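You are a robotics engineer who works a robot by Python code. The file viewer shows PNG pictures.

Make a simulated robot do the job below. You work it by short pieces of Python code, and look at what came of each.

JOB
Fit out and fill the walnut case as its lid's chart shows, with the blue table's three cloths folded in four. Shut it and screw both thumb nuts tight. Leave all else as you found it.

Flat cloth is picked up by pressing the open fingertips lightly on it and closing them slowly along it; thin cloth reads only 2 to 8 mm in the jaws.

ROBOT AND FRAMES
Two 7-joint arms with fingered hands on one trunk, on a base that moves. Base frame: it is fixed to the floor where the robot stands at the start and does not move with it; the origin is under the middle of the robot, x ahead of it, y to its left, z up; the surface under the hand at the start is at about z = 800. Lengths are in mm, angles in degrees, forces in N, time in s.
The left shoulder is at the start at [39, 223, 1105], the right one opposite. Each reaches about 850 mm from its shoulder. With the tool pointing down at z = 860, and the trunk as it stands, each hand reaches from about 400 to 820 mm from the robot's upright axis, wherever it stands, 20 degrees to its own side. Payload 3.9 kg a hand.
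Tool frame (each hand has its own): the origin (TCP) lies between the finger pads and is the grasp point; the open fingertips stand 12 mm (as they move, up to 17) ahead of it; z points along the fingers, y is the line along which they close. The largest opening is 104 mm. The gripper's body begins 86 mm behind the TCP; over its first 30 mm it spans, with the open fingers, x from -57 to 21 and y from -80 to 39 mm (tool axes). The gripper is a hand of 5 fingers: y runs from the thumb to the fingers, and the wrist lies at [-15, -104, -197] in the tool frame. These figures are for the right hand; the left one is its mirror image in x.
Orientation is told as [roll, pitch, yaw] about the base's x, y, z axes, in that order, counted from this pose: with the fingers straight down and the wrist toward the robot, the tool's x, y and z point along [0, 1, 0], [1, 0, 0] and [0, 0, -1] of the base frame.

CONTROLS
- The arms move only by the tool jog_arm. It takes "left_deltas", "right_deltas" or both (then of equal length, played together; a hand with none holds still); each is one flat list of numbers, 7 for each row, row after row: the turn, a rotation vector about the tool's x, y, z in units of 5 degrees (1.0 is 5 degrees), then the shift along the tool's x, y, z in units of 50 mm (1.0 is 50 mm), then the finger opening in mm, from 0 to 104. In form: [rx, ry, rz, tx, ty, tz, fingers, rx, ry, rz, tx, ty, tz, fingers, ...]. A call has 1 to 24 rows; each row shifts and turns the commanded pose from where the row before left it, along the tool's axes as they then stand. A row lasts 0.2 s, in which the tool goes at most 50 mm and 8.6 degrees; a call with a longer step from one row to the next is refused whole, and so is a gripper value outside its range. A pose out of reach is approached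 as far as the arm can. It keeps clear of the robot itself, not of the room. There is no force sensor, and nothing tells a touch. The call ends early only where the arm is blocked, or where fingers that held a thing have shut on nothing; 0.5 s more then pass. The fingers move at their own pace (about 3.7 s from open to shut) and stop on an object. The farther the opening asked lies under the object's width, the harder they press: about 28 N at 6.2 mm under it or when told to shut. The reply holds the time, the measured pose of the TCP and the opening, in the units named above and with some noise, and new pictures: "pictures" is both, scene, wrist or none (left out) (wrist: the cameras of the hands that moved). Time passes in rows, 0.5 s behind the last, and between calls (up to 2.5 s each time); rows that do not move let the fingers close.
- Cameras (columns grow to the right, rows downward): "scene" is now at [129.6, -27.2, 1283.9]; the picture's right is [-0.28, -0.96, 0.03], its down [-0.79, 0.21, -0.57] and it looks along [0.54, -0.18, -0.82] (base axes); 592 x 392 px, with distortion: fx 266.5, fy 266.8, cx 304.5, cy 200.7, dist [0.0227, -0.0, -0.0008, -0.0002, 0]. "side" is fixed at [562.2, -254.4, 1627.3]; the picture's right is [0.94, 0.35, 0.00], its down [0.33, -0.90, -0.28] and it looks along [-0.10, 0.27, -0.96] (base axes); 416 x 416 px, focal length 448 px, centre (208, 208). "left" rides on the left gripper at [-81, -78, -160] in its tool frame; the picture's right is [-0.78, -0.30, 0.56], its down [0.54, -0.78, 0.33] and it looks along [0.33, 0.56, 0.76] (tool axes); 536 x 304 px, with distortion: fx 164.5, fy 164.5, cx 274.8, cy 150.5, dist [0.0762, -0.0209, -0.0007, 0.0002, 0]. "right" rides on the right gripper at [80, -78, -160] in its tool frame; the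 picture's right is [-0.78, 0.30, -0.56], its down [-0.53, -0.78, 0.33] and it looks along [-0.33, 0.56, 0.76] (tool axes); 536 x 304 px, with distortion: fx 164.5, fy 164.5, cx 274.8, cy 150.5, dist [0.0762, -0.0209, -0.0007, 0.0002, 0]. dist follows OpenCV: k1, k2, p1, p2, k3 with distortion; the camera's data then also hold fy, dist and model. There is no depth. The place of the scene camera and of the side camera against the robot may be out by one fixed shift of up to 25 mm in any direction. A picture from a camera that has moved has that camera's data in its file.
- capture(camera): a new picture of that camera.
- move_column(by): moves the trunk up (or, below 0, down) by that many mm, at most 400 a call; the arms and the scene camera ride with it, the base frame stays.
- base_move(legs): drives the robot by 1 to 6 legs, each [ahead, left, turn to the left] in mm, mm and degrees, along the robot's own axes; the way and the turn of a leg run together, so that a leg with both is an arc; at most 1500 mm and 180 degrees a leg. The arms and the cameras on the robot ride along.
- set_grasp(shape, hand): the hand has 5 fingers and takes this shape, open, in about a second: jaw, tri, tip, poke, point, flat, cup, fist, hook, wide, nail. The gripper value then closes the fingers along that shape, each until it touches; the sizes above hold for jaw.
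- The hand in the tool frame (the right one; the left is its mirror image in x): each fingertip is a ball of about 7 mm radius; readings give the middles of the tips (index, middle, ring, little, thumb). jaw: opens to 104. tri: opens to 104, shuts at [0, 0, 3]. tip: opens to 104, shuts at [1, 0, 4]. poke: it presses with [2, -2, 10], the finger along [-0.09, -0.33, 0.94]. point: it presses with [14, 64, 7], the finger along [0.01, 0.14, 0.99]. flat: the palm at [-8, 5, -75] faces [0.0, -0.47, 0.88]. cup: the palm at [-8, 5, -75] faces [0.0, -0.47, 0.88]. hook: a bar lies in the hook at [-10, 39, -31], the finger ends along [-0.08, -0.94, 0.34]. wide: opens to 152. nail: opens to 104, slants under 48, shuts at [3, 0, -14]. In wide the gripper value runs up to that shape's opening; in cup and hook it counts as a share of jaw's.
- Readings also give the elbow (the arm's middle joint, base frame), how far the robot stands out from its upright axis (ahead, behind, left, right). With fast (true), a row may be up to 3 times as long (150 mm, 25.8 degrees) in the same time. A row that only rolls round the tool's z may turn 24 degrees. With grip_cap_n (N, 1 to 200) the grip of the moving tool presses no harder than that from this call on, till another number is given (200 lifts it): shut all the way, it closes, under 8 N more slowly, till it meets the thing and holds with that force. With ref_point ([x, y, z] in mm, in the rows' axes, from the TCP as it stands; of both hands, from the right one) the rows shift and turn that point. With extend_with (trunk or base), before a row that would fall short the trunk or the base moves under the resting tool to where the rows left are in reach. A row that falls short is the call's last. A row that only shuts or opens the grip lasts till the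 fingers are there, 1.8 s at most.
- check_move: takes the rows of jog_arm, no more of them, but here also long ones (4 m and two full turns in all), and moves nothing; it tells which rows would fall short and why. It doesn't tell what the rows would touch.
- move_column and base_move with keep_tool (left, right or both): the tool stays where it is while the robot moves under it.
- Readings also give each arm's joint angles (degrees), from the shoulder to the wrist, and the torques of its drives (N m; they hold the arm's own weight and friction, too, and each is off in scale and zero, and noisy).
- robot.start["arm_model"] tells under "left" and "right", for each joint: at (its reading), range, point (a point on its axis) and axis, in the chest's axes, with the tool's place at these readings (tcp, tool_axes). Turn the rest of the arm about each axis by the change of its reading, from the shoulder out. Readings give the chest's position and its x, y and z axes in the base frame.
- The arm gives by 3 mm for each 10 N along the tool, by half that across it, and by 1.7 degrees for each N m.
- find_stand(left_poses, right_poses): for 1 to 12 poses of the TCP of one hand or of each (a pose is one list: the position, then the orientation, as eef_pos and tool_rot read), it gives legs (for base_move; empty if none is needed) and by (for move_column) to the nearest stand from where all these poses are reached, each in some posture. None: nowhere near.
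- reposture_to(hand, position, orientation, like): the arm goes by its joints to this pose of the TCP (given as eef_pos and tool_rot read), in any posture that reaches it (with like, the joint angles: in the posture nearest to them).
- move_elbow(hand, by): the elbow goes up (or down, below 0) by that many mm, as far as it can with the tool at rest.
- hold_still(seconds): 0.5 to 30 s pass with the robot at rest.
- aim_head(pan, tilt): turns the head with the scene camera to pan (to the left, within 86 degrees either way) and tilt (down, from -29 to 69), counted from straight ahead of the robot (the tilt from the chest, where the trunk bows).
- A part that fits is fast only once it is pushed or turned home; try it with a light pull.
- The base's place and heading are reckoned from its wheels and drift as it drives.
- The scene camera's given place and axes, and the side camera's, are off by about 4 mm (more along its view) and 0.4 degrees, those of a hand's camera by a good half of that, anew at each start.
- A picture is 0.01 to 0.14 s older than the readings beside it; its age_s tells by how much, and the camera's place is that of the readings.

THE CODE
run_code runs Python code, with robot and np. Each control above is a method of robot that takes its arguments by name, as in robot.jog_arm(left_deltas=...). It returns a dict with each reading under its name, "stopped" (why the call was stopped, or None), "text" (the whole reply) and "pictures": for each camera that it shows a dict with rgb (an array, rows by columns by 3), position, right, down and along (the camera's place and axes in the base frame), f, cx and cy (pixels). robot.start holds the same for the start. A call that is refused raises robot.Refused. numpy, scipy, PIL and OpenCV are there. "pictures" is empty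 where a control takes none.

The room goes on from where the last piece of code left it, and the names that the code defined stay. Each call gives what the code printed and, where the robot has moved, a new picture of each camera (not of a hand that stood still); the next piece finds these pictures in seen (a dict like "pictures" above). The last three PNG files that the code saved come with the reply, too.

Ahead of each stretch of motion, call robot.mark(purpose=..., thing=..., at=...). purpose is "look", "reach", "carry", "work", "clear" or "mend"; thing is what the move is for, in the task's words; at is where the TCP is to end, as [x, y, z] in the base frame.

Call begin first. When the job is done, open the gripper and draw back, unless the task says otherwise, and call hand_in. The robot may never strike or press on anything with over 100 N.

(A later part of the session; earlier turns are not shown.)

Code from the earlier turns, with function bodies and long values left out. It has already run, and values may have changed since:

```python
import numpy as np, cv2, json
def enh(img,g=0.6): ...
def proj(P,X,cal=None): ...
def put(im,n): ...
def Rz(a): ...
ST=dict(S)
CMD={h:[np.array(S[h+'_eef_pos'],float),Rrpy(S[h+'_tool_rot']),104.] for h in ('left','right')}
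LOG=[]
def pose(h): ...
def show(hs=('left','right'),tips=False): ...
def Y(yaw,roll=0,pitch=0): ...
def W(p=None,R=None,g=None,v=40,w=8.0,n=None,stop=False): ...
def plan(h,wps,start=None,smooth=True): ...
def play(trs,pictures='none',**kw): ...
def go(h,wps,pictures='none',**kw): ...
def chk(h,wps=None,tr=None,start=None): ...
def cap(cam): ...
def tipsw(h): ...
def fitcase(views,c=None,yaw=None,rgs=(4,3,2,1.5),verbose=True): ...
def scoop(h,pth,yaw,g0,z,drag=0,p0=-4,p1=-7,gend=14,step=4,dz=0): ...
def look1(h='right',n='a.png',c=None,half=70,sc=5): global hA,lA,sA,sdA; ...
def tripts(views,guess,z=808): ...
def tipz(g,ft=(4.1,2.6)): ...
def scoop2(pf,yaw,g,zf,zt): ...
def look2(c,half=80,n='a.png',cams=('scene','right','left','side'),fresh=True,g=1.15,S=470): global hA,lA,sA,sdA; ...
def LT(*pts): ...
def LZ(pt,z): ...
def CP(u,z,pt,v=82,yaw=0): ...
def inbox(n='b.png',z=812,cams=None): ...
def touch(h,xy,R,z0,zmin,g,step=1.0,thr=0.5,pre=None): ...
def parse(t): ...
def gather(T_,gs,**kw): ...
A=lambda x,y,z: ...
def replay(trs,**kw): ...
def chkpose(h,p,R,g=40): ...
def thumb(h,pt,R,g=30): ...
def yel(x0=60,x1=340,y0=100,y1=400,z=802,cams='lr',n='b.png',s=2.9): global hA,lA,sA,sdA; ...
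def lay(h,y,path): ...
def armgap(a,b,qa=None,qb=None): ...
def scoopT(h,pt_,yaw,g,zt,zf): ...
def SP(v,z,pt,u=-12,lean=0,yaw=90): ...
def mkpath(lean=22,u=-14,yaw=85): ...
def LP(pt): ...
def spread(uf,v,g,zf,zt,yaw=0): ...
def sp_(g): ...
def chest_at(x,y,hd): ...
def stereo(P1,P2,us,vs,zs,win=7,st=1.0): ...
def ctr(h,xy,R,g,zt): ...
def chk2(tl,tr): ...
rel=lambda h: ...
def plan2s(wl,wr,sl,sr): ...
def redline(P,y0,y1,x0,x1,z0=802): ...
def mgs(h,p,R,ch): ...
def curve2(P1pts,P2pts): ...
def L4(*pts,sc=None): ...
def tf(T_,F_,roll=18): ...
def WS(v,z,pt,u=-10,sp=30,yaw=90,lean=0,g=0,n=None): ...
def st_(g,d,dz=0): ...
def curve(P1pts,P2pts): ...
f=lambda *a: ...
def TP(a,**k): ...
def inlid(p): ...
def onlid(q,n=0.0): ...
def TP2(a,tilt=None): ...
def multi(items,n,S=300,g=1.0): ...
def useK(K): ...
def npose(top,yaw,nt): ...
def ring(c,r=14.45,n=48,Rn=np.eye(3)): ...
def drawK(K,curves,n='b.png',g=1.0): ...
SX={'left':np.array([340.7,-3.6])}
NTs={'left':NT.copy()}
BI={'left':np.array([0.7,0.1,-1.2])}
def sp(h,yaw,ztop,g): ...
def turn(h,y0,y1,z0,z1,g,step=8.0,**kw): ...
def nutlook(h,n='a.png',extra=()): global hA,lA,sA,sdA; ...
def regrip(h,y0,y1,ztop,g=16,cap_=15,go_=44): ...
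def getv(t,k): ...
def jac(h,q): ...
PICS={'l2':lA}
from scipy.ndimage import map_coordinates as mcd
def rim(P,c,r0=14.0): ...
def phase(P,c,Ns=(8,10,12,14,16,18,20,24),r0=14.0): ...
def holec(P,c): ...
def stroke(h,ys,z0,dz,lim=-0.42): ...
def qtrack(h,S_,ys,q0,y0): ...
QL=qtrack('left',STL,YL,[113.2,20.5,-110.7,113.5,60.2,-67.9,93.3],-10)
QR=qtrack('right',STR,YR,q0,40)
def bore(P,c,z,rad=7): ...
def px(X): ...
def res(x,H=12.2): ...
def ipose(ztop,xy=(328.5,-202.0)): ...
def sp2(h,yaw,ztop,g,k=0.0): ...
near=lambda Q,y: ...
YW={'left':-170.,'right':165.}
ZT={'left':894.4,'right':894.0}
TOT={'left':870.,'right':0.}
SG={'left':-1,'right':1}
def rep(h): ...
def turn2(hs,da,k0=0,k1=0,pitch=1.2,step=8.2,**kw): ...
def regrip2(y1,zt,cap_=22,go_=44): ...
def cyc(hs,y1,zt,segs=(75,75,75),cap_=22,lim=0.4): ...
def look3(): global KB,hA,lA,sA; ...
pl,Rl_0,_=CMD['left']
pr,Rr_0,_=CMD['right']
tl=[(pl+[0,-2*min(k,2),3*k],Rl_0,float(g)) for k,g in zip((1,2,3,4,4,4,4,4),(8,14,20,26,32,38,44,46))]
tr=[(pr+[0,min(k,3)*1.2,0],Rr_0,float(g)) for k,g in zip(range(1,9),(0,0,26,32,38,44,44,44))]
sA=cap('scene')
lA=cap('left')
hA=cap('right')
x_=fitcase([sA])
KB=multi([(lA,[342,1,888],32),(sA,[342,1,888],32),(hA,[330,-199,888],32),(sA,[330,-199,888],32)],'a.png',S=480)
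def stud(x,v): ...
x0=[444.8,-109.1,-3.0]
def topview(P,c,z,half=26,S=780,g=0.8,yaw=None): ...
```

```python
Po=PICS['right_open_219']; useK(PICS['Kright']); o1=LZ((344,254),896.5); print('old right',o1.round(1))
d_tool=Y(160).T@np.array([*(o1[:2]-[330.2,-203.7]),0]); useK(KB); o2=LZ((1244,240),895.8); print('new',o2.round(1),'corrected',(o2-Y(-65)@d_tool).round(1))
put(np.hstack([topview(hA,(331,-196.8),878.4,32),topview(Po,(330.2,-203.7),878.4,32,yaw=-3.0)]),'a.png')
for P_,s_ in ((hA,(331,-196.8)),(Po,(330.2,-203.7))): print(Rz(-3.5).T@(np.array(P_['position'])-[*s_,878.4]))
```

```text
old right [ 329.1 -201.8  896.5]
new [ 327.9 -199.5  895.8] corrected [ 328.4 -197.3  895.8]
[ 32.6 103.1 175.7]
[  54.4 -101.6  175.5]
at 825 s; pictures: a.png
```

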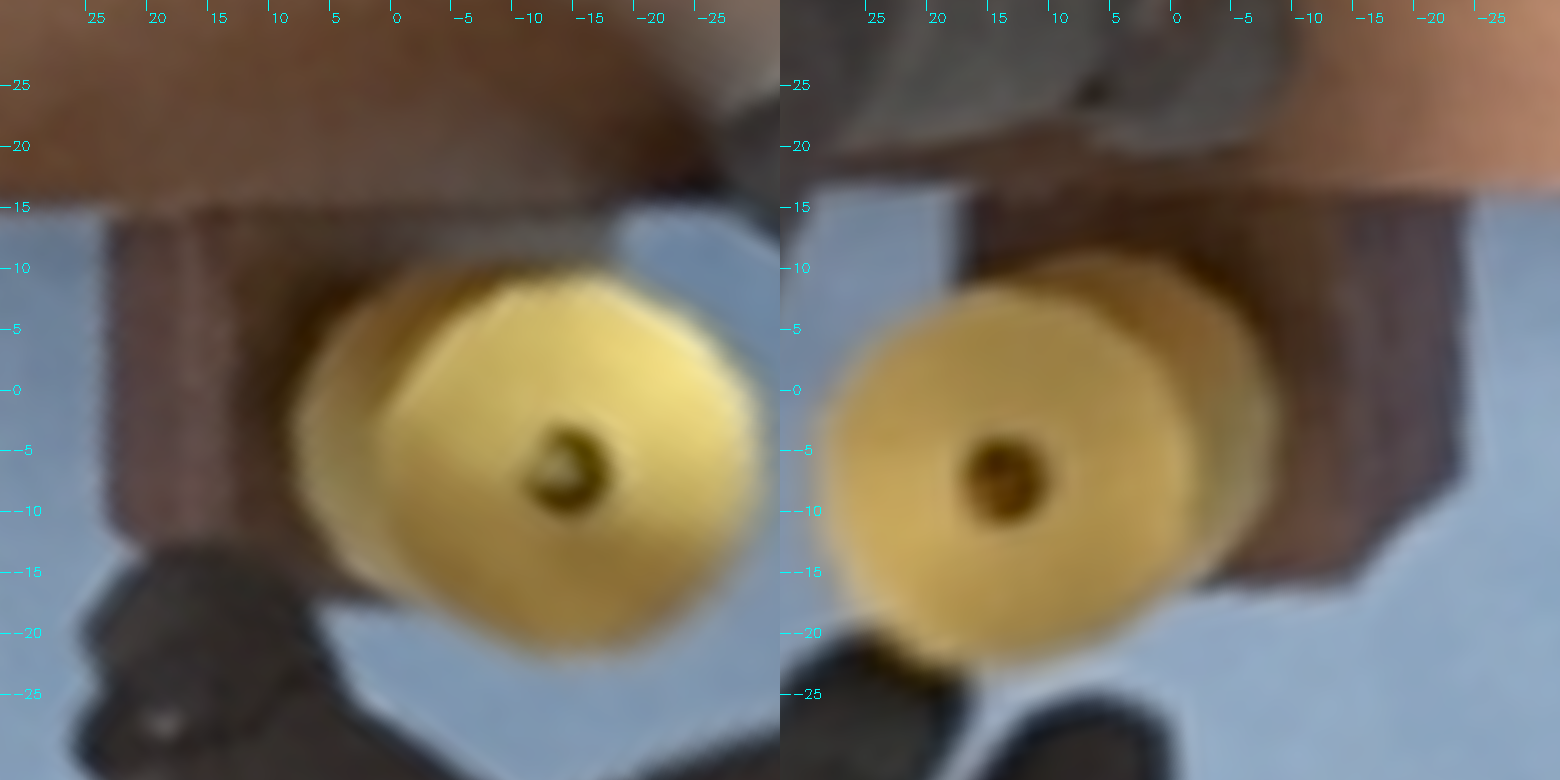

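```python
SX['left']=np.array([343.5,3.1]); SX['right']=np.array([329.0,-197.3]); PT={'left':2.5,'right':0.5}
NTs['left']=np.array([0.4,1.6,3.0]); NTs['right']=np.array([0.2,1.6,3.0]); TOT['left']=1200.
for h in ('left','right'): BI[h]=pose(h)[0]-CMD[h][0]
print(BI)
def sp3(h,yaw,z,g):
    R=Y(yaw,0,PT[h]); o=R@NTs[h]; return (np.array([SX[h][0]-o[0],SX[h][1]-o[1],z])-BI[h],R,float(g))
def rep(h):
    p,R=pose(h); nt=p+R@NTs[h]; tz=tipsw(h)[[0,1,4],2].round(1)
    print(' %s yaw %d tot %d z %.1f/%.1f off %s rot %s gap %.1f tipz %s tips %s tq1 %.1f tq7 %.2f'%(h,YW[h],TOT[h],ZT[h],p[2],(nt[:2]-SX[h]).round(1),ST[h+'_tool_rot'],ST[h+'_finger_gap'],tz,np.array(ST[h+'_fingertips'])[[0,1,4],:2].tolist(),ST[h+'_joint torques'][0],ST[h+'_joint torques'][6]))
def turn3(hs,da,pitch=1.2,step=8.2,g=13,**kw):
    n=int(np.ceil(da/step)); r=play({h:[sp3(h,YW[h]-da*i/n,ZT[h]-pitch*da/360*i/n,g) for i in range(1,n+1)] for h in hs},**kw)
    for h in hs: YW[h]-=da; ZT[h]-=pitch*da/360; TOT[h]+=da; rep(h); PICS['%s_%d'%(h,TOT[h])]=cap(h)
    return r,{h:SG[h]*ST[h+'_joint torques'][6] for h in hs}
def regrip3(y1,zt,cap_=22,go_=44,opened=False):
    trs={}; n=max(int(np.ceil(abs(y1[h]-YW[h])/15)) for h in y1)
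    for h in y1:
        p,R,g0=CMD[h]; y0=YW[h]; t=[] if opened else [(p,R,26.),(p,R,32.),(p,R,38.)]
        p1=sp3(h,y1[h],zt[h],go_)[0]; pm=np.array([*(SX[h]-BI[h][:2]),p1[2]+1.0]); s=np.sign(y1[h]-y0)
        if opened: t+=[(np.array([*((p+pm)/2)[:2],p[2]]),R,float(go_)),(np.array([pm[0],pm[1],(p[2]+pm[2])/2]),Y(y0+3*s,0,PT[h]),float(go_))]
        t+=[(pm,Y(y0+6*s,0,PT[h]),float(go_))]+[(pm,Y(y0+6*s+(y1[h]-y0-12*s)*k/n,0,PT[h]),float(go_)) for k in range(1,n+1)]+[(p1,Y(y1[h],0,PT[h]),float(go_)-4)]
        trs[h]=t
    r=replay(trs,fast=True)
    for h in y1:
        PICS['%s_open_%d'%(h,TOT[h])]=cap(h); b=pose(h)[0]-CMD[h][0]; print('  bias',h,b.round(1)); BI[h]=0.3*BI[h]+0.7*b
    r=replay({h:[sp3(h,y1[h],zt[h],x) for x in (34,28,22,13,13)] for h in y1},grip_cap_n=cap_)
    for h in y1: YW[h]=float(y1[h]); ZT[h]=zt[h]; rep(h)
    return r
def cyc(hs,y1,zt,segs=(75,75,75),cap_=22,lim=0.4,opened=False):
    r=regrip3({h:y1[h] for h in hs},zt,cap_,opened=opened)
    if r['stopped'] or not all(17<ST[h+'_finger_gap']<27 for h in hs): print('bad grip',r['stopped']); return 'bad'
    for da in segs:
        r,m=turn3(hs,da)
        if r['stopped'] or max(m.values())>lim or min(ST[h+'_finger_gap'] for h in hs)<16.5: print('stop',r['stopped'],m); return m
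    return None
tl=[sp3('left',52-a,891,13) for a in range(0,226,25)]; tr=[sp3('right',158-a,894,13) for a in range(0,226,25)]
g_=[armgap(a,b,near(QL,52-25*i),near(QR,158-25*i))[0] for i,(a,b) in enumerate(zip(tl,tr))]; print(g_)
```

```text
{'left': array([ 1.9, -2. ,  0. ]), 'right': array([ 2. , -0.9,  2.1])}
[37, 62, 99, 127, 114, 116, 129, 89, 51, 27]
at 825 s; pictures: none, as the robot has not moved
```

```python
def regrip3(y1,zt,cap_=22,go_=44,opened=False):
    trs={}; n=max(int(np.ceil((abs(y1[h]-YW[h])-12)/15)) for h in y1)
    for h in y1:
        p,R,g0=CMD[h]; y0=YW[h]; t=[] if opened else [(p,R,26.),(p,R,32.),(p,R,38.)]
        p1=sp3(h,y1[h],zt[h],go_)[0]; pm=np.array([*(SX[h]-BI[h][:2]),p1[2]+1.5]); s=np.sign(y1[h]-y0)
        if opened: t+=[(np.array([*((p+pm)/2)[:2],p[2]]),R,float(go_)),(np.array([pm[0],pm[1],(p[2]+pm[2])/2]),Y(y0+2*s),float(go_))]
        t+=[(pm,Y(y0+6*s),float(go_))]+[(pm,Y(y0+6*s+(y1[h]-y0-12*s)*k/n),float(go_)) for k in range(1,n+1)]+[(p1,Y(y1[h],0,PT[h]),float(go_)-4)]
        trs[h]=t
    r=replay(trs)
    for h in y1:
        PICS['%s_open_%d'%(h,TOT[h])]=cap(h); b=pose(h)[0]-CMD[h][0]; print('  bias',h,b.round(1)); BI[h]=0.3*BI[h]+0.7*b
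    r=replay({h:[sp3(h,y1[h],zt[h],x) for x in (34,28,22,13,13)] for h in y1},grip_cap_n=cap_)
    for h in y1: YW[h]=float(y1[h]); ZT[h]=zt[h]; rep(h)
    return r
robot.mark(purpose='work',thing='both thumb nuts: screw them down',at=[336,-97,891])
m=cyc(('left','right'),{'left':52,'right':158},{'left':891.4,'right':894.0},segs=(74,73,73),opened=True); look3()
```

```text
bias left [ 2.  -2.3  1. ]
  bias right [ 2.  -0.7  2.6]
 left yaw 52 tot 1200 z 891.4/891.3 off [-0.   0.2] rot [0.1, 2.4, 52.1] gap 21.4 tipz [888.2 888.  888.5] tips [[-9.0, 16.7], [8.5, 17.1], [-1.1, -17.2]] tq1 14.6 tq7 -0.04
 right yaw 158 tot 444 z 894.0/894.2 off [1.2 0.1] rot [-0.1, 0.7, 157.9] gap 22.0 tipz [891.6 891.1 892. ] tips [[8.5, 16.6], [-9.1, 15.7], [-0.4, -18.3]] tq1 14.1 tq7 0.06
 left yaw -22 tot 1274 z 891.2/891.7 off [4.9 1.7] rot [0.2, 2.2, -21.4] gap 12.2 tipz [888.9 889.6 897.2] tips [[-7.8, 10.4], [9.0, 11.5], [8.0, 6.0]] tq1 12.3 tq7 0.12
 right yaw 84 tot 518 z 893.8/894.0 off [ 0.7 -0.7] rot [0.2, 0.3, 84.0] gap 21.2 tipz [891. 891. 892.] tips [[9.1, 16.7], [-9.1, 15.7], [1.1, -17.0]] tq1 11.8 tq7 0.04
stop None {'left': -0.12, 'right': 0.04}
case [442.48, -103.22, -2.44] [46] px 0.21
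at 834 s; pictures: scene, right, left, side, a.png
```

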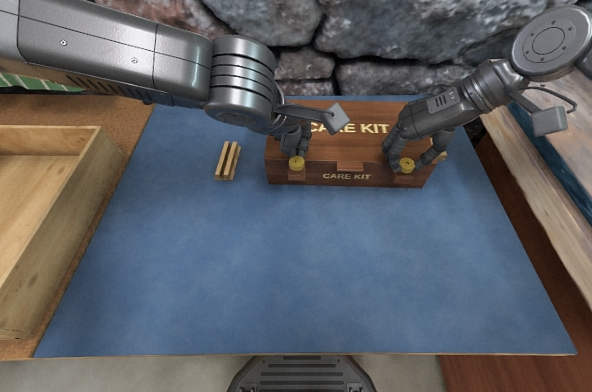

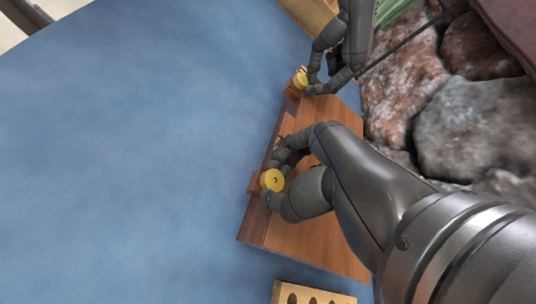

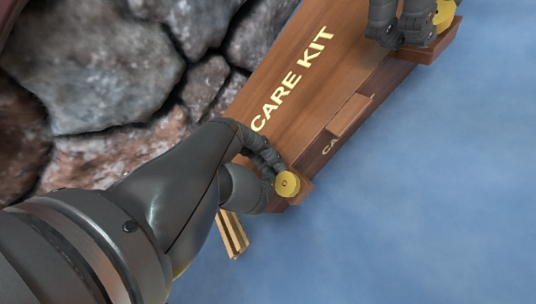

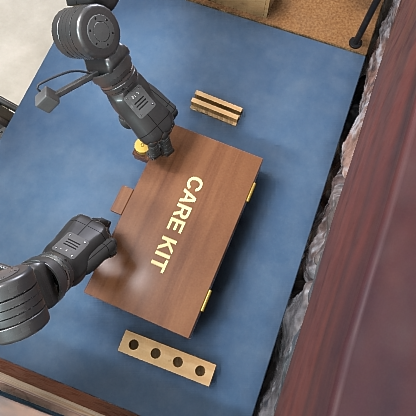

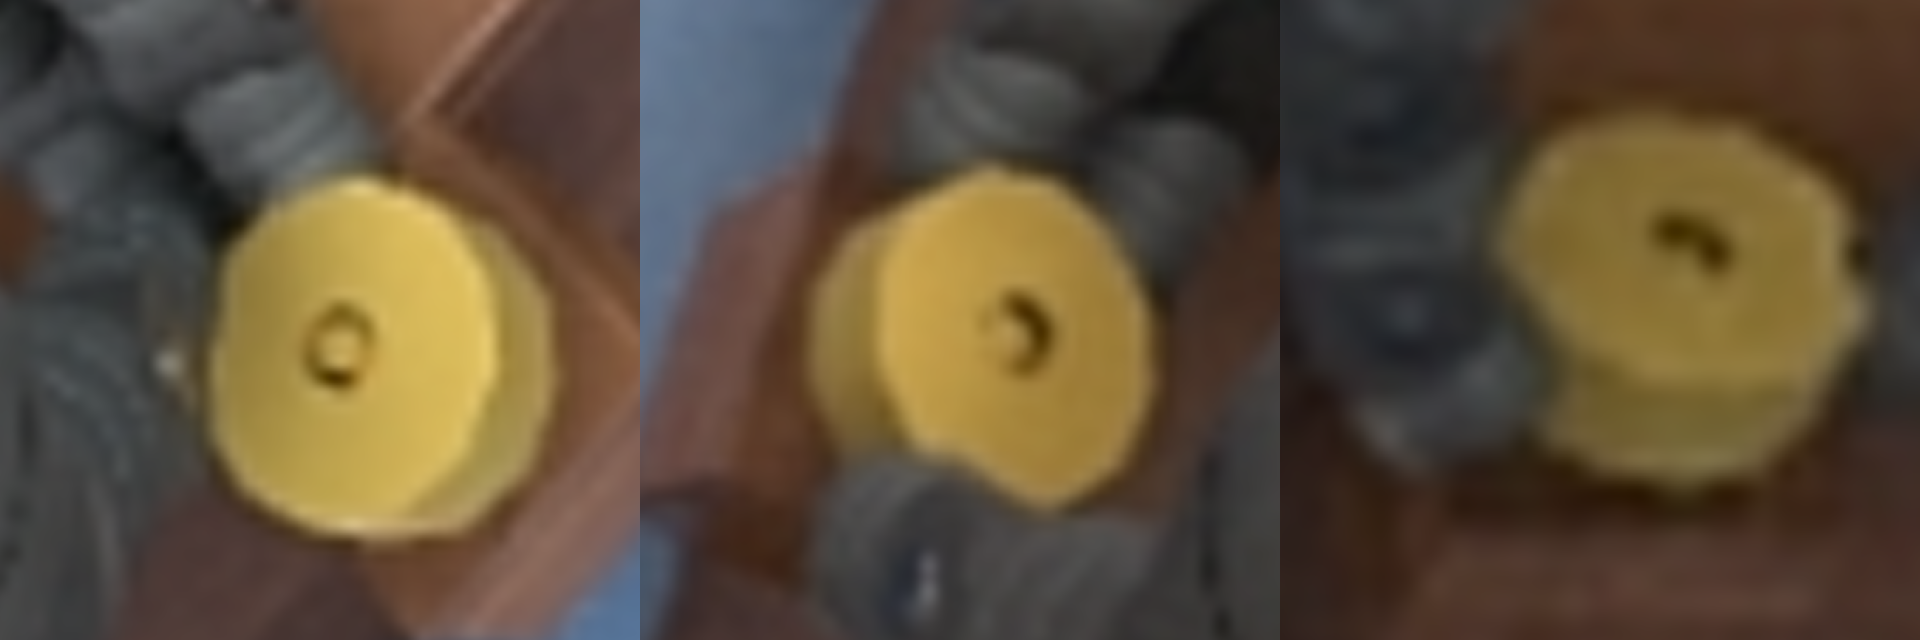

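```python
robot.mark(purpose='mend',thing='left thumb nut: let go and check it',at=[338,3,903])
pl,Rl_0,_=CMD['left']
tl=[(pl+[1.0*min(k,2),0,3*k],Rl_0,float(g)) for k,g in zip((1,2,3,4,4,4),(19,25,31,37,43,46))]
r=replay({'left':tl}); show('left',tips=True); rep('right')
sA=cap('scene'); lA=cap('left'); hA=cap('right'); x_2=fitcase([sA]); PICS['left_after2']=lA
print((stud(x_2,100)-stud(x0,100)+[340,-3.9]).round(1))
put(np.hstack([topview(PICS['left_open_1200'],(343.5,3.1),893,24,yaw=x_[2],S=640),topview(lA,(337.5,3),893,24,yaw=x_2[2],S=640),topview(hA,(337.5,3),886,30,yaw=x_2[2],S=640)]),'a.png')
KB=multi([(hA,[337.5,3,884],30),(sA,[337.5,3,884],30)],'b.png',S=800,g=0.8)
```

```text
left t 837.0 [343.8, 4.1, 902.3] [0.1, 2.7, -21.8] gap 46.3 | cmd [342.    5.5 902.4] [ -0.    2.5 -22. ] 46.0 | q [115.0, 24.4, -111.9, 111.7, 66.5, -58.1, 76.1] elbow [202.0, 338.0, 1198.0]
   tips [[-8.4, 29.9, 4.4], [9.0, 30.2, 4.1], [24.9, -6.8, -56.1], [35.1, -8.7, -62.2], [1.1, -31.4, 2.6]] torques [14.23, 1.27, 6.16, -1.09, -0.6, 0.28, 0.09]
 right yaw 84 tot 518 z 893.8/893.9 off [-2.6 -1.3] rot [0.3, 0.5, 84.0] gap 20.5 tipz [890.9 891.1 890.9] tips [[9.1, 16.7], [-9.2, 15.4], [2.0, -18.7]] tq1 12.1 tq7 -0.13
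case [432.29, -109.68, 1.29] [36] px 0.24
[319.9 -12.6]
at 837 s; pictures: scene, left, side, a.png, b.png
```

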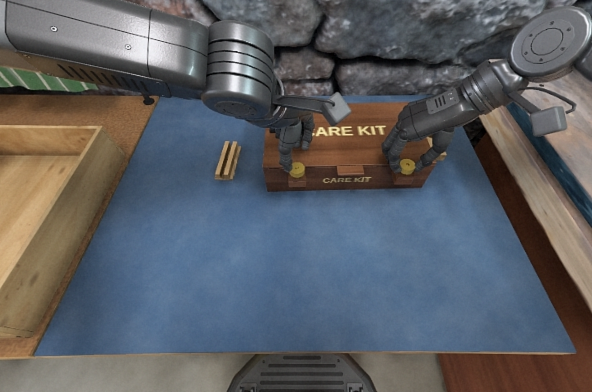

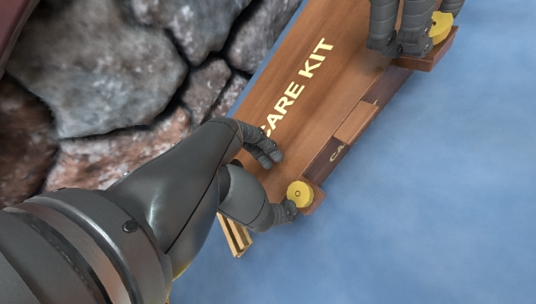

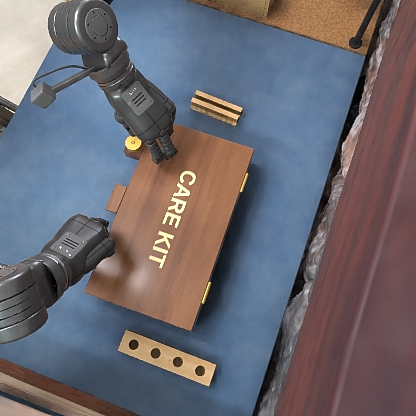

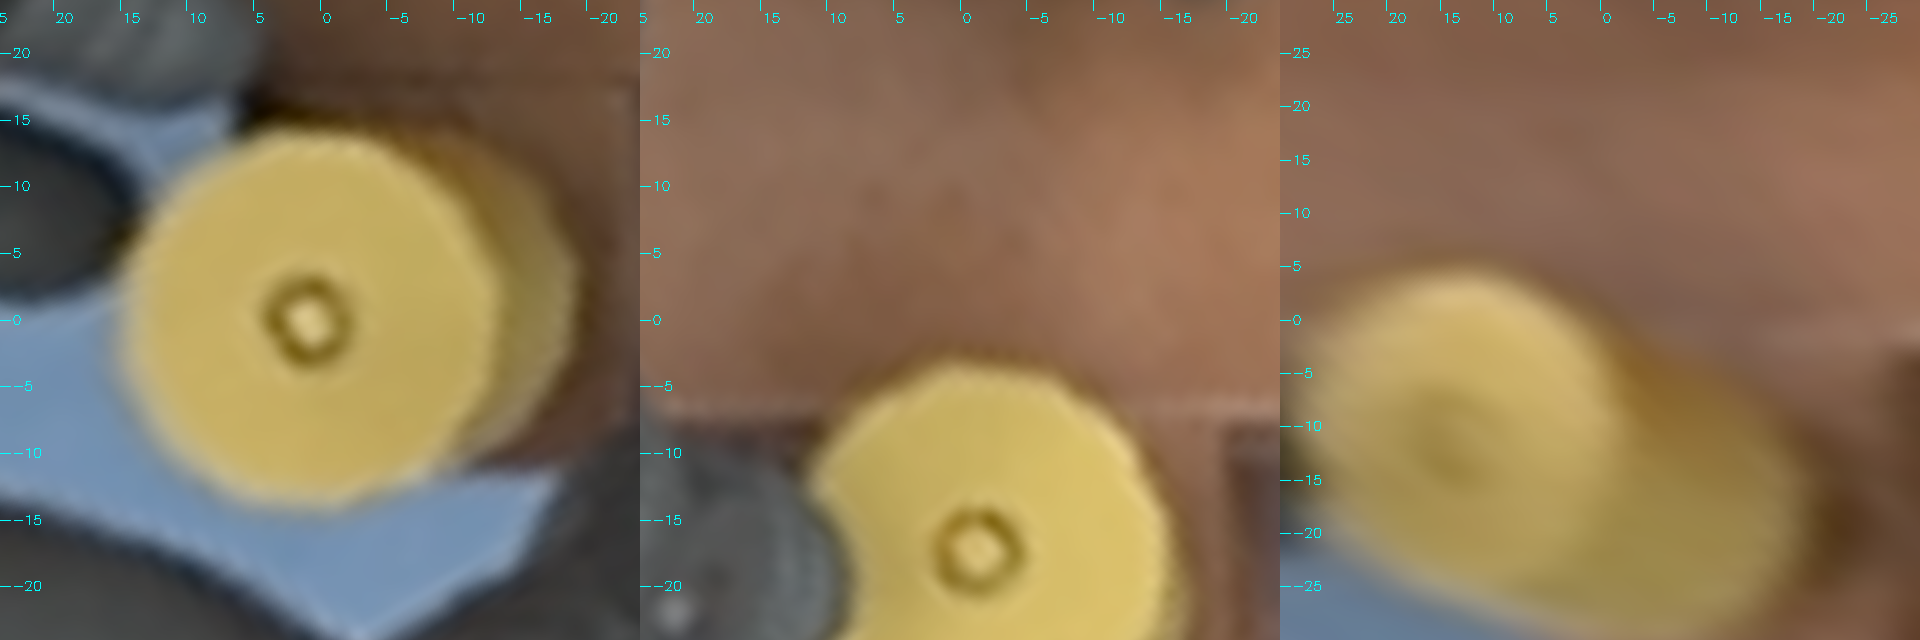

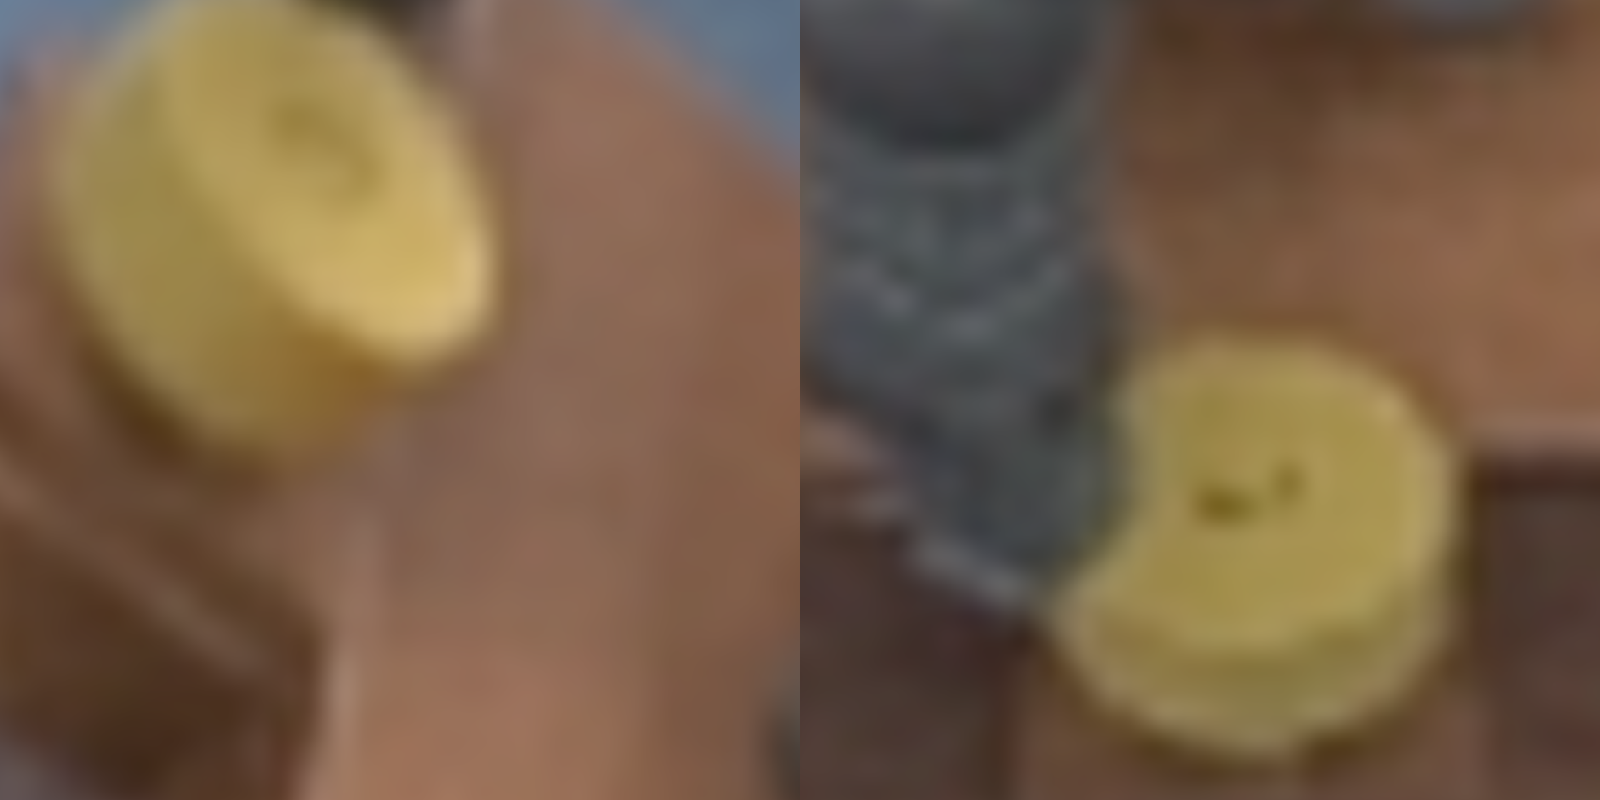

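```python
SX['left']=np.array([320.1,1.2]); BI['left']=pose('left')[0]-CMD['left'][0]; print(BI['left'])
pl=CMD['left'][0]; a=sp3('left',-68,890.0,46)
tl=plan('left',[W(pl+[0,0,9],None,48,v=6),W(a[0]+[0,0,18],Y(-55,0,2.5),48,v=10),W(a[0]+[0,0,9],a[1],48,v=6)])
t=chk('left',tr=tl+[a]); assert t.startswith('every')
robot.mark(purpose='mend',thing='left thumb nut: grip it anew',at=[320,1,890])
r=replay({'left':tl}); b=pose('left')[0]-CMD['left'][0]; print('bias',b); BI['left']=b
lA=cap('left'); sA=cap('scene'); hA=cap('right'); PICS['left_A']=lA
x_2=fitcase([sA],c=[433.2,-95.2],yaw=1.8)
put(np.hstack([topview(lA,SX['left'],893,24,yaw=1.8,S=640),topview(sA,SX['left'],893,24,yaw=1.8,S=640),topview(lA,SX['left'],878.4,32,yaw=1.8,S=640)]),'a.png')
```

```text
[ 1.8 -1.4 -0.1]
bias [ 2.1 -1.4  0.1]
case [432.13, -96.85, 1.48] [44] px 0.24
at 839 s; pictures: scene, left, side, a.png
```

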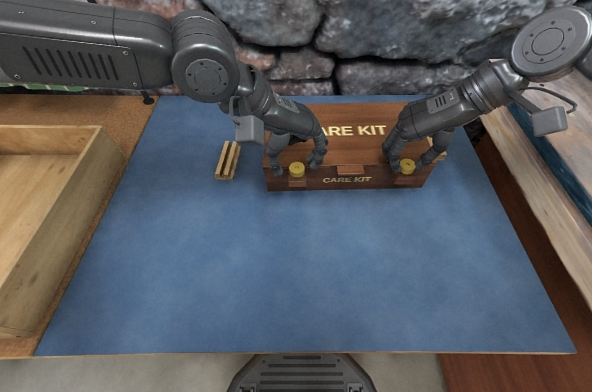

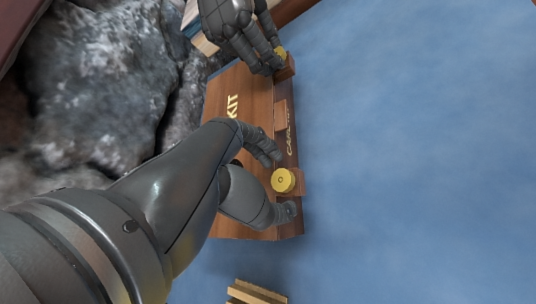

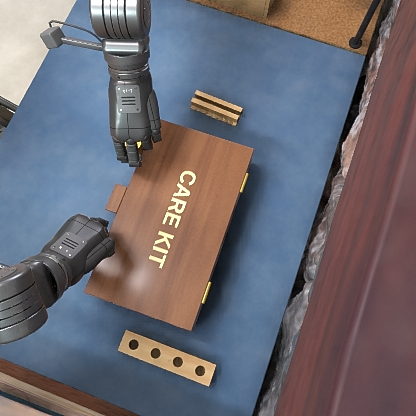

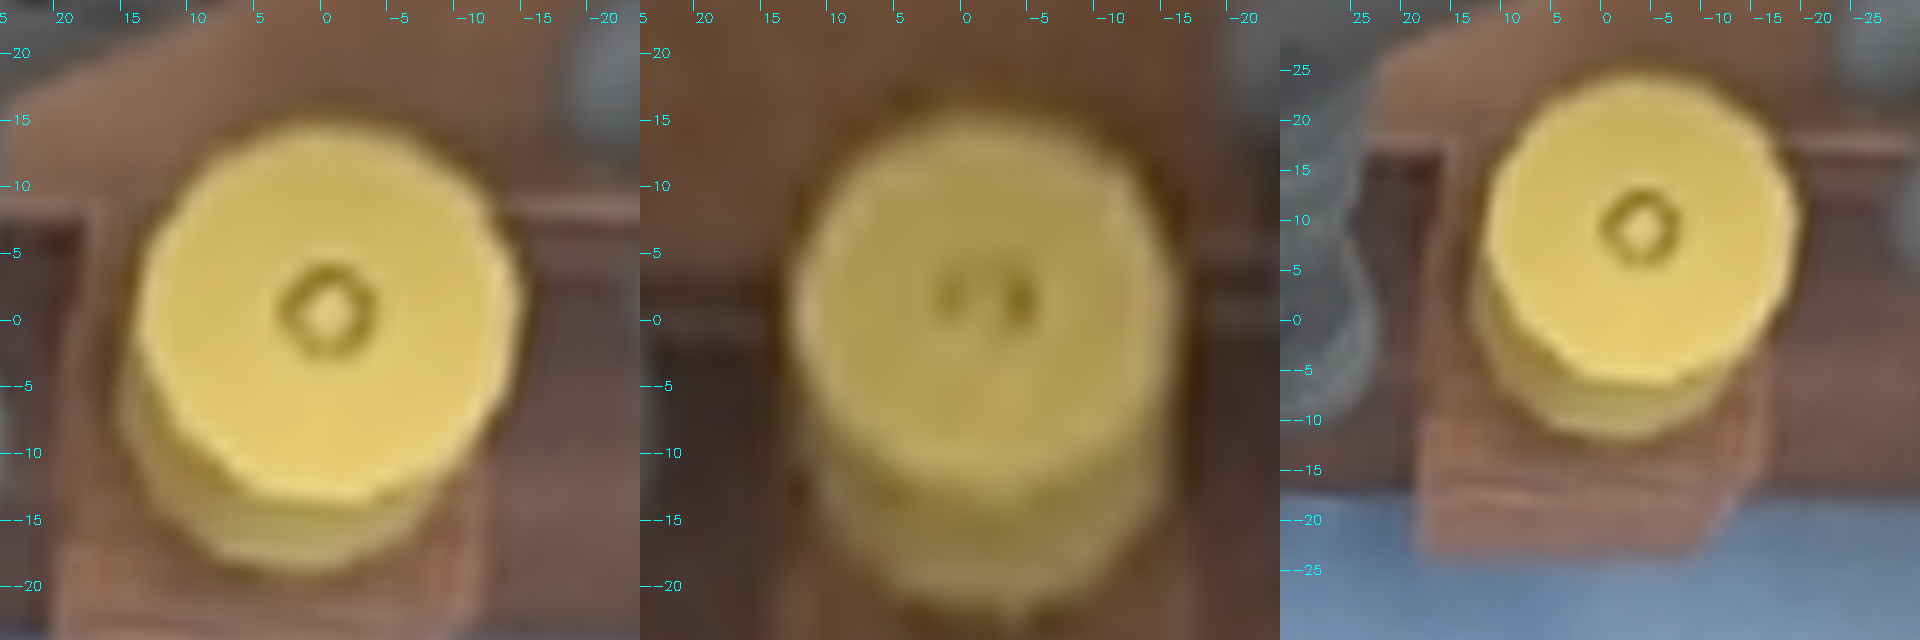

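```python
SX['left']=np.array([320.7,0.7]); YW['left']=-68.; ZT['left']=890.2
a=sp3('left',-68,890.2,42)
r=go('left',[W(a[0],a[1],42,v=5)])
r=replay({'left':[sp3('left',-68,890.2,x) for x in (36,30,24,13,13,13)]},grip_cap_n=200); rep('left'); rep('right'); PICS['left_B']=cap('left')
robot.mark(purpose='work',thing='left thumb nut: final tightening',at=[320,1,890])
for k in range(2):
    r,m=turn3(('left',),7,step=2.5); print(ST['left_joint torques']); rep('right')
    if m['left']>0.45 or ST['left_finger_gap']<17: break
lA=cap('left'); sA=cap('scene'); x_2=fitcase([sA],c=x_2[:2],yaw=x_2[2])
put(np.hstack([topview(P_,SX['left'],893,24,yaw=1.8,S=640) for P_ in (PICS['left_A'],PICS['left_B'],lA)]),'a.png')
```

```text
left yaw -68 tot 1274 z 890.2/890.4 off [-0.6  1.2] rot [0.1, 2.6, -67.8] gap 22.9 tipz [887.3 887.2 890.1] tips [[-9.5, 18.1], [10.1, 18.2], [-1.1, -15.0]] tq1 14.9 tq7 0.06
 right yaw 84 tot 518 z 893.8/893.7 off [-2.5 -1.3] rot [0.2, 0.4, 84.0] gap 20.4 tipz [890.7 890.9 892. ] tips [[7.8, 17.0], [-7.5, 14.9], [0.5, -17.5]] tq1 12.0 tq7 -0.07
 left yaw -75 tot 1281 z 890.2/890.5 off [-0.2  1. ] rot [-0.1, 2.8, -74.9] gap 22.7 tipz [886.4 887.8 889. ] tips [[-8.0, 17.9], [9.4, 15.6], [-3.2, -14.4]] tq1 14.4 tq7 0.00
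[14.43, -1.27, 7.64, -0.27, 0.2, 1.27, 0.0]
 right yaw 84 tot 518 z 893.8/893.7 off [-2.5 -1.3] rot [0.3, 0.4, 84.0] gap 20.5 tipz [890.7 890.9 891.1] tips [[7.8, 17.0], [-7.5, 14.9], [1.5, -18.2]] tq1 12.1 tq7 -0.11
 left yaw -82 tot 1288 z 890.2/890.4 off [-0.1  1.1] rot [0.1, 2.7, -81.7] gap 22.6 tipz [886.3 887.8 890.2] tips [[-8.0, 17.9], [9.4, 15.6], [-4.1, -15.9]] tq1 14.9 tq7 -0.16
[14.95, 0.16, 7.59, 0.28, 0.2, 0.95, -0.16]
 right yaw 84 tot 518 z 893.8/893.7 off [-2.  -1.3] rot [0.2, 0.4, 84.0] gap 20.4 tipz [890.7 891.9 891. ] tips [[7.8, 17.0], [-8.6, 15.3], [2.2, -17.8]] tq1 12.3 tq7 -0.04
case [431.97, -97.15, 1.34] [49] px 0.25
at 844 s; pictures: scene, left, side, a.png
```

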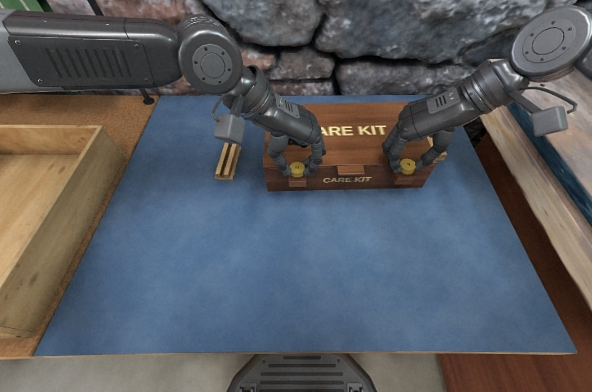

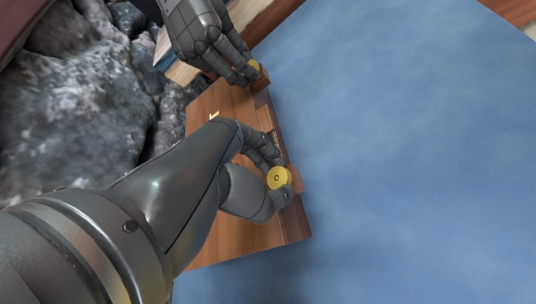

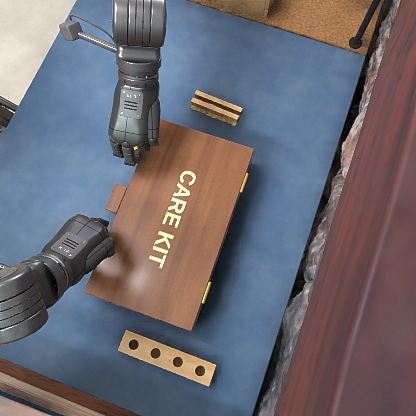

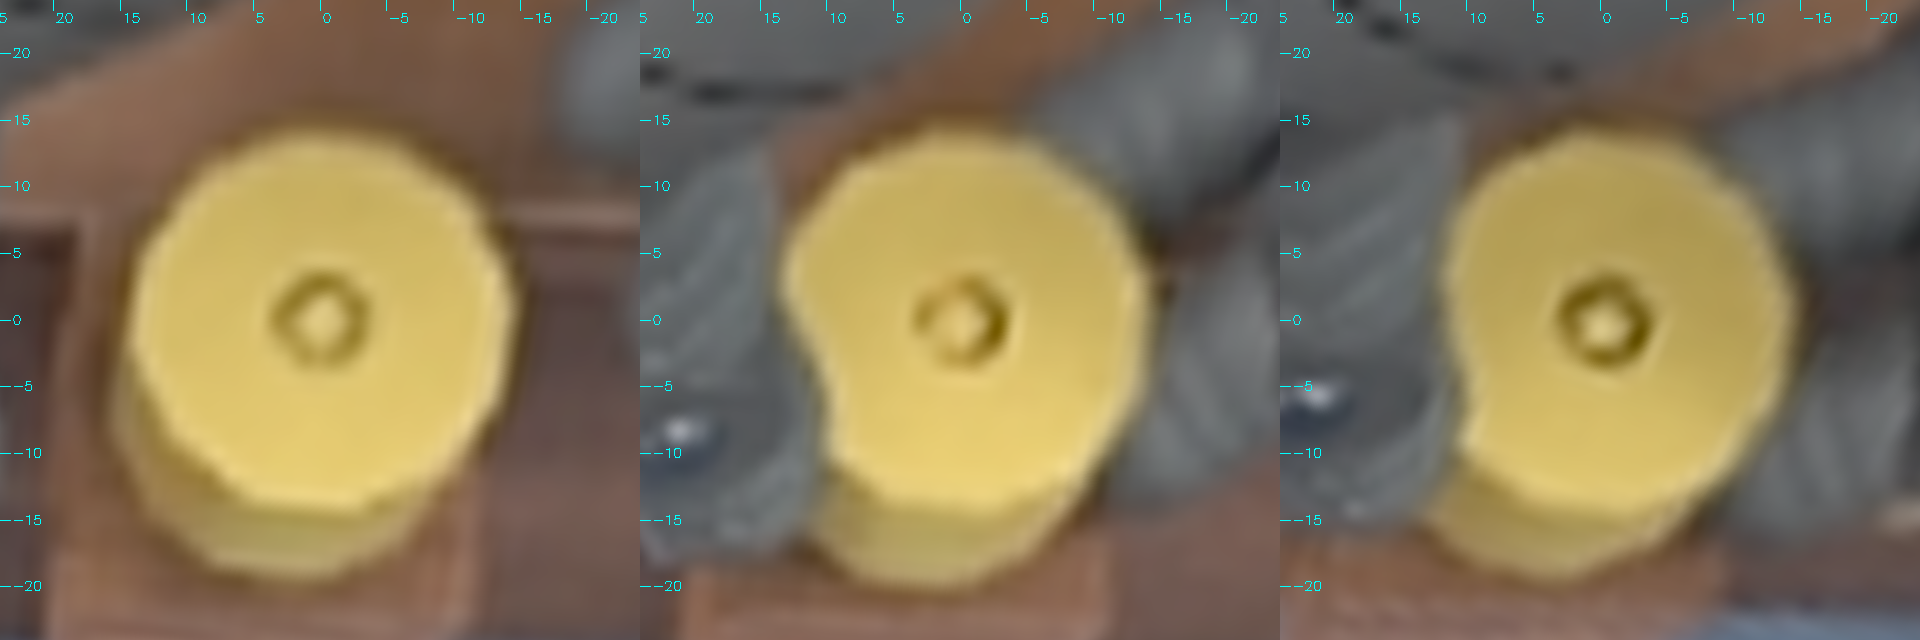

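```python
def flats(P,c,z,yaw,skip=(),show_=False):
    """phase of the nut's corners, clockwise from the case's back, from the outline of its top face"""
    im=P['rgb'].astype(np.float32); ch=(im[...,0]+im[...,1])/2-0.35*im[...,2]
    th=np.arange(0,360,1.5); a=np.radians(yaw-th); rs=np.arange(11,17.01,0.1); c=np.array([c[0],c[1],z],float)
    for it in range(2):
        X=c[None,None]+np.stack([rs[None]*np.cos(a)[:,None],rs[None]*np.sin(a)[:,None],np.zeros((len(a),len(rs)))],-1)
        uv=proj(P,X.reshape(-1,3)).reshape(len(a),len(rs),2)-0.5; v=mcd(ch,[uv[...,1],uv[...,0]],order=3)
        g=np.clip(v[:,:-1]-v[:,1:],0,None); j=g.argmax(1); rm=rs[:-1]+0.05; w=g*(np.abs(rm[None]-rm[j][:,None])<1.0); r=(w*rm).sum(1)/(w.sum(1)+1e-9)
        ok=g.max(1)>1.2
        for s0,s1 in skip: ok&=~(((th-s0)%360)<((s1-s0)%360))
        B=np.stack([np.ones_like(a),np.cos(a),np.sin(a),np.cos(2*a),np.sin(2*a),np.cos(np.radians(12*th)),np.sin(np.radians(12*th))],1)
        for _ in range(4):
            co=np.linalg.lstsq(np.vstack([B[ok],np.diag([0,0,0,3,3,0,0])]),np.concatenate([r[ok],np.zeros(7)]),rcond=None)[0]; res=r-B@co; ok&=np.abs(res)<max(0.3,2.2*np.std(res[ok]))
        c[:2]+=co[1:3]
    return 'phase %.1f amp %.2f r %.2f sd %.2f n %d c %s'%(np.degrees(np.arctan2(co[6],co[5]))/12%30,np.hypot(co[5],co[6]),co[0],np.std(res[ok]),ok.sum(),c[:2].round(1))
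print('1089  ',flats(PICS['left_open_1089'],(340,-3.9),893.6,-3.0))
print('1200  ',flats(PICS['left_open_1200'],(343.5,3.9),893,-3.8))
print('after2',flats(PICS['left_after2'],(320.1,1.2),893,1.6,skip=[(225,305)]))
print('A     ',flats(PICS['left_A'],(320.7,0.7),893,1.5))
print('B     ',flats(PICS['left_B'],(320.7,0.7),893,1.5,skip=[(220,285)]))
print('7     ',flats(PICS['left_1281'],(320.7,0.7),893,1.4,skip=[(222,295)]))
for k in range(3): print('14    ',flats(cap('left'),(320.7,0.7),893,1.35,skip=[(225,305)]))
```

```text
1089   phase 15.6 amp 0.18 r 14.11 sd 0.11 n 214 c [340.6  -2.5]
1200   phase 19.1 amp 0.12 r 14.12 sd 0.11 n 216 c [343.5   4. ]
after2 phase 22.3 amp 0.14 r 14.06 sd 0.16 n 172 c [319.8   1.3]
A      phase 20.1 amp 0.15 r 14.08 sd 0.12 n 221 c [320.5   0.5]
B      phase 21.9 amp 0.14 r 14.05 sd 0.10 n 179 c [320.5   0.5]
7      phase 19.9 amp 0.16 r 14.04 sd 0.11 n 174 c [320.2   0.5]
14     phase 22.8 amp 0.20 r 14.03 sd 0.11 n 164 c [320.4   0.3]
14     phase 22.5 amp 0.19 r 14.03 sd 0.11 n 166 c [320.4   0.3]
14     phase 22.5 amp 0.19 r 14.04 sd 0.11 n 167 c [320.4   0.3]
at 844 s; pictures: none, as the robot has not moved
```

```python
r,m=turn3(('left',),9,step=2.5); print(ST['left_joint torques']); rep('right')
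lA=cap('left'); sA=cap('scene'); x_2=fitcase([sA],c=x_2[:2],yaw=x_2[2])
print(flats(lA,(320.5,0.5),893,x_2[2],skip=[(230,320)]))
put(np.hstack([topview(P_,SX['left'],893,24,yaw=1.5,S=640) for P_ in (PICS['left_A'],PICS['left_1288'],lA)]),'a.png')
```

```text
left yaw -91 tot 1297 z 890.1/890.8 off [0.2 0.7] rot [0.0, 2.5, -90.1] gap 21.7 tipz [886.8 887.3 889.4] tips [[-8.0, 17.9], [10.2, 16.2], [-6.5, -15.3]] tq1 15.6 tq7 -0.26
[15.6, -1.45, 7.36, 0.42, 0.3, 1.12, -0.26]
 right yaw 84 tot 518 z 893.8/893.7 off [-2.1 -1.2] rot [0.2, 0.4, 84.0] gap 20.4 tipz [890.7 891.9 891. ] tips [[7.8, 17.0], [-8.6, 15.3], [2.2, -17.8]] tq1 11.8 tq7 -0.08
case [431.87, -96.83, 1.54] [50] px 0.22
phase 24.3 amp 0.11 r 14.02 sd 0.13 n 158 c [320.2   0.4]
at 845 s; pictures: scene, left, side, a.png
```

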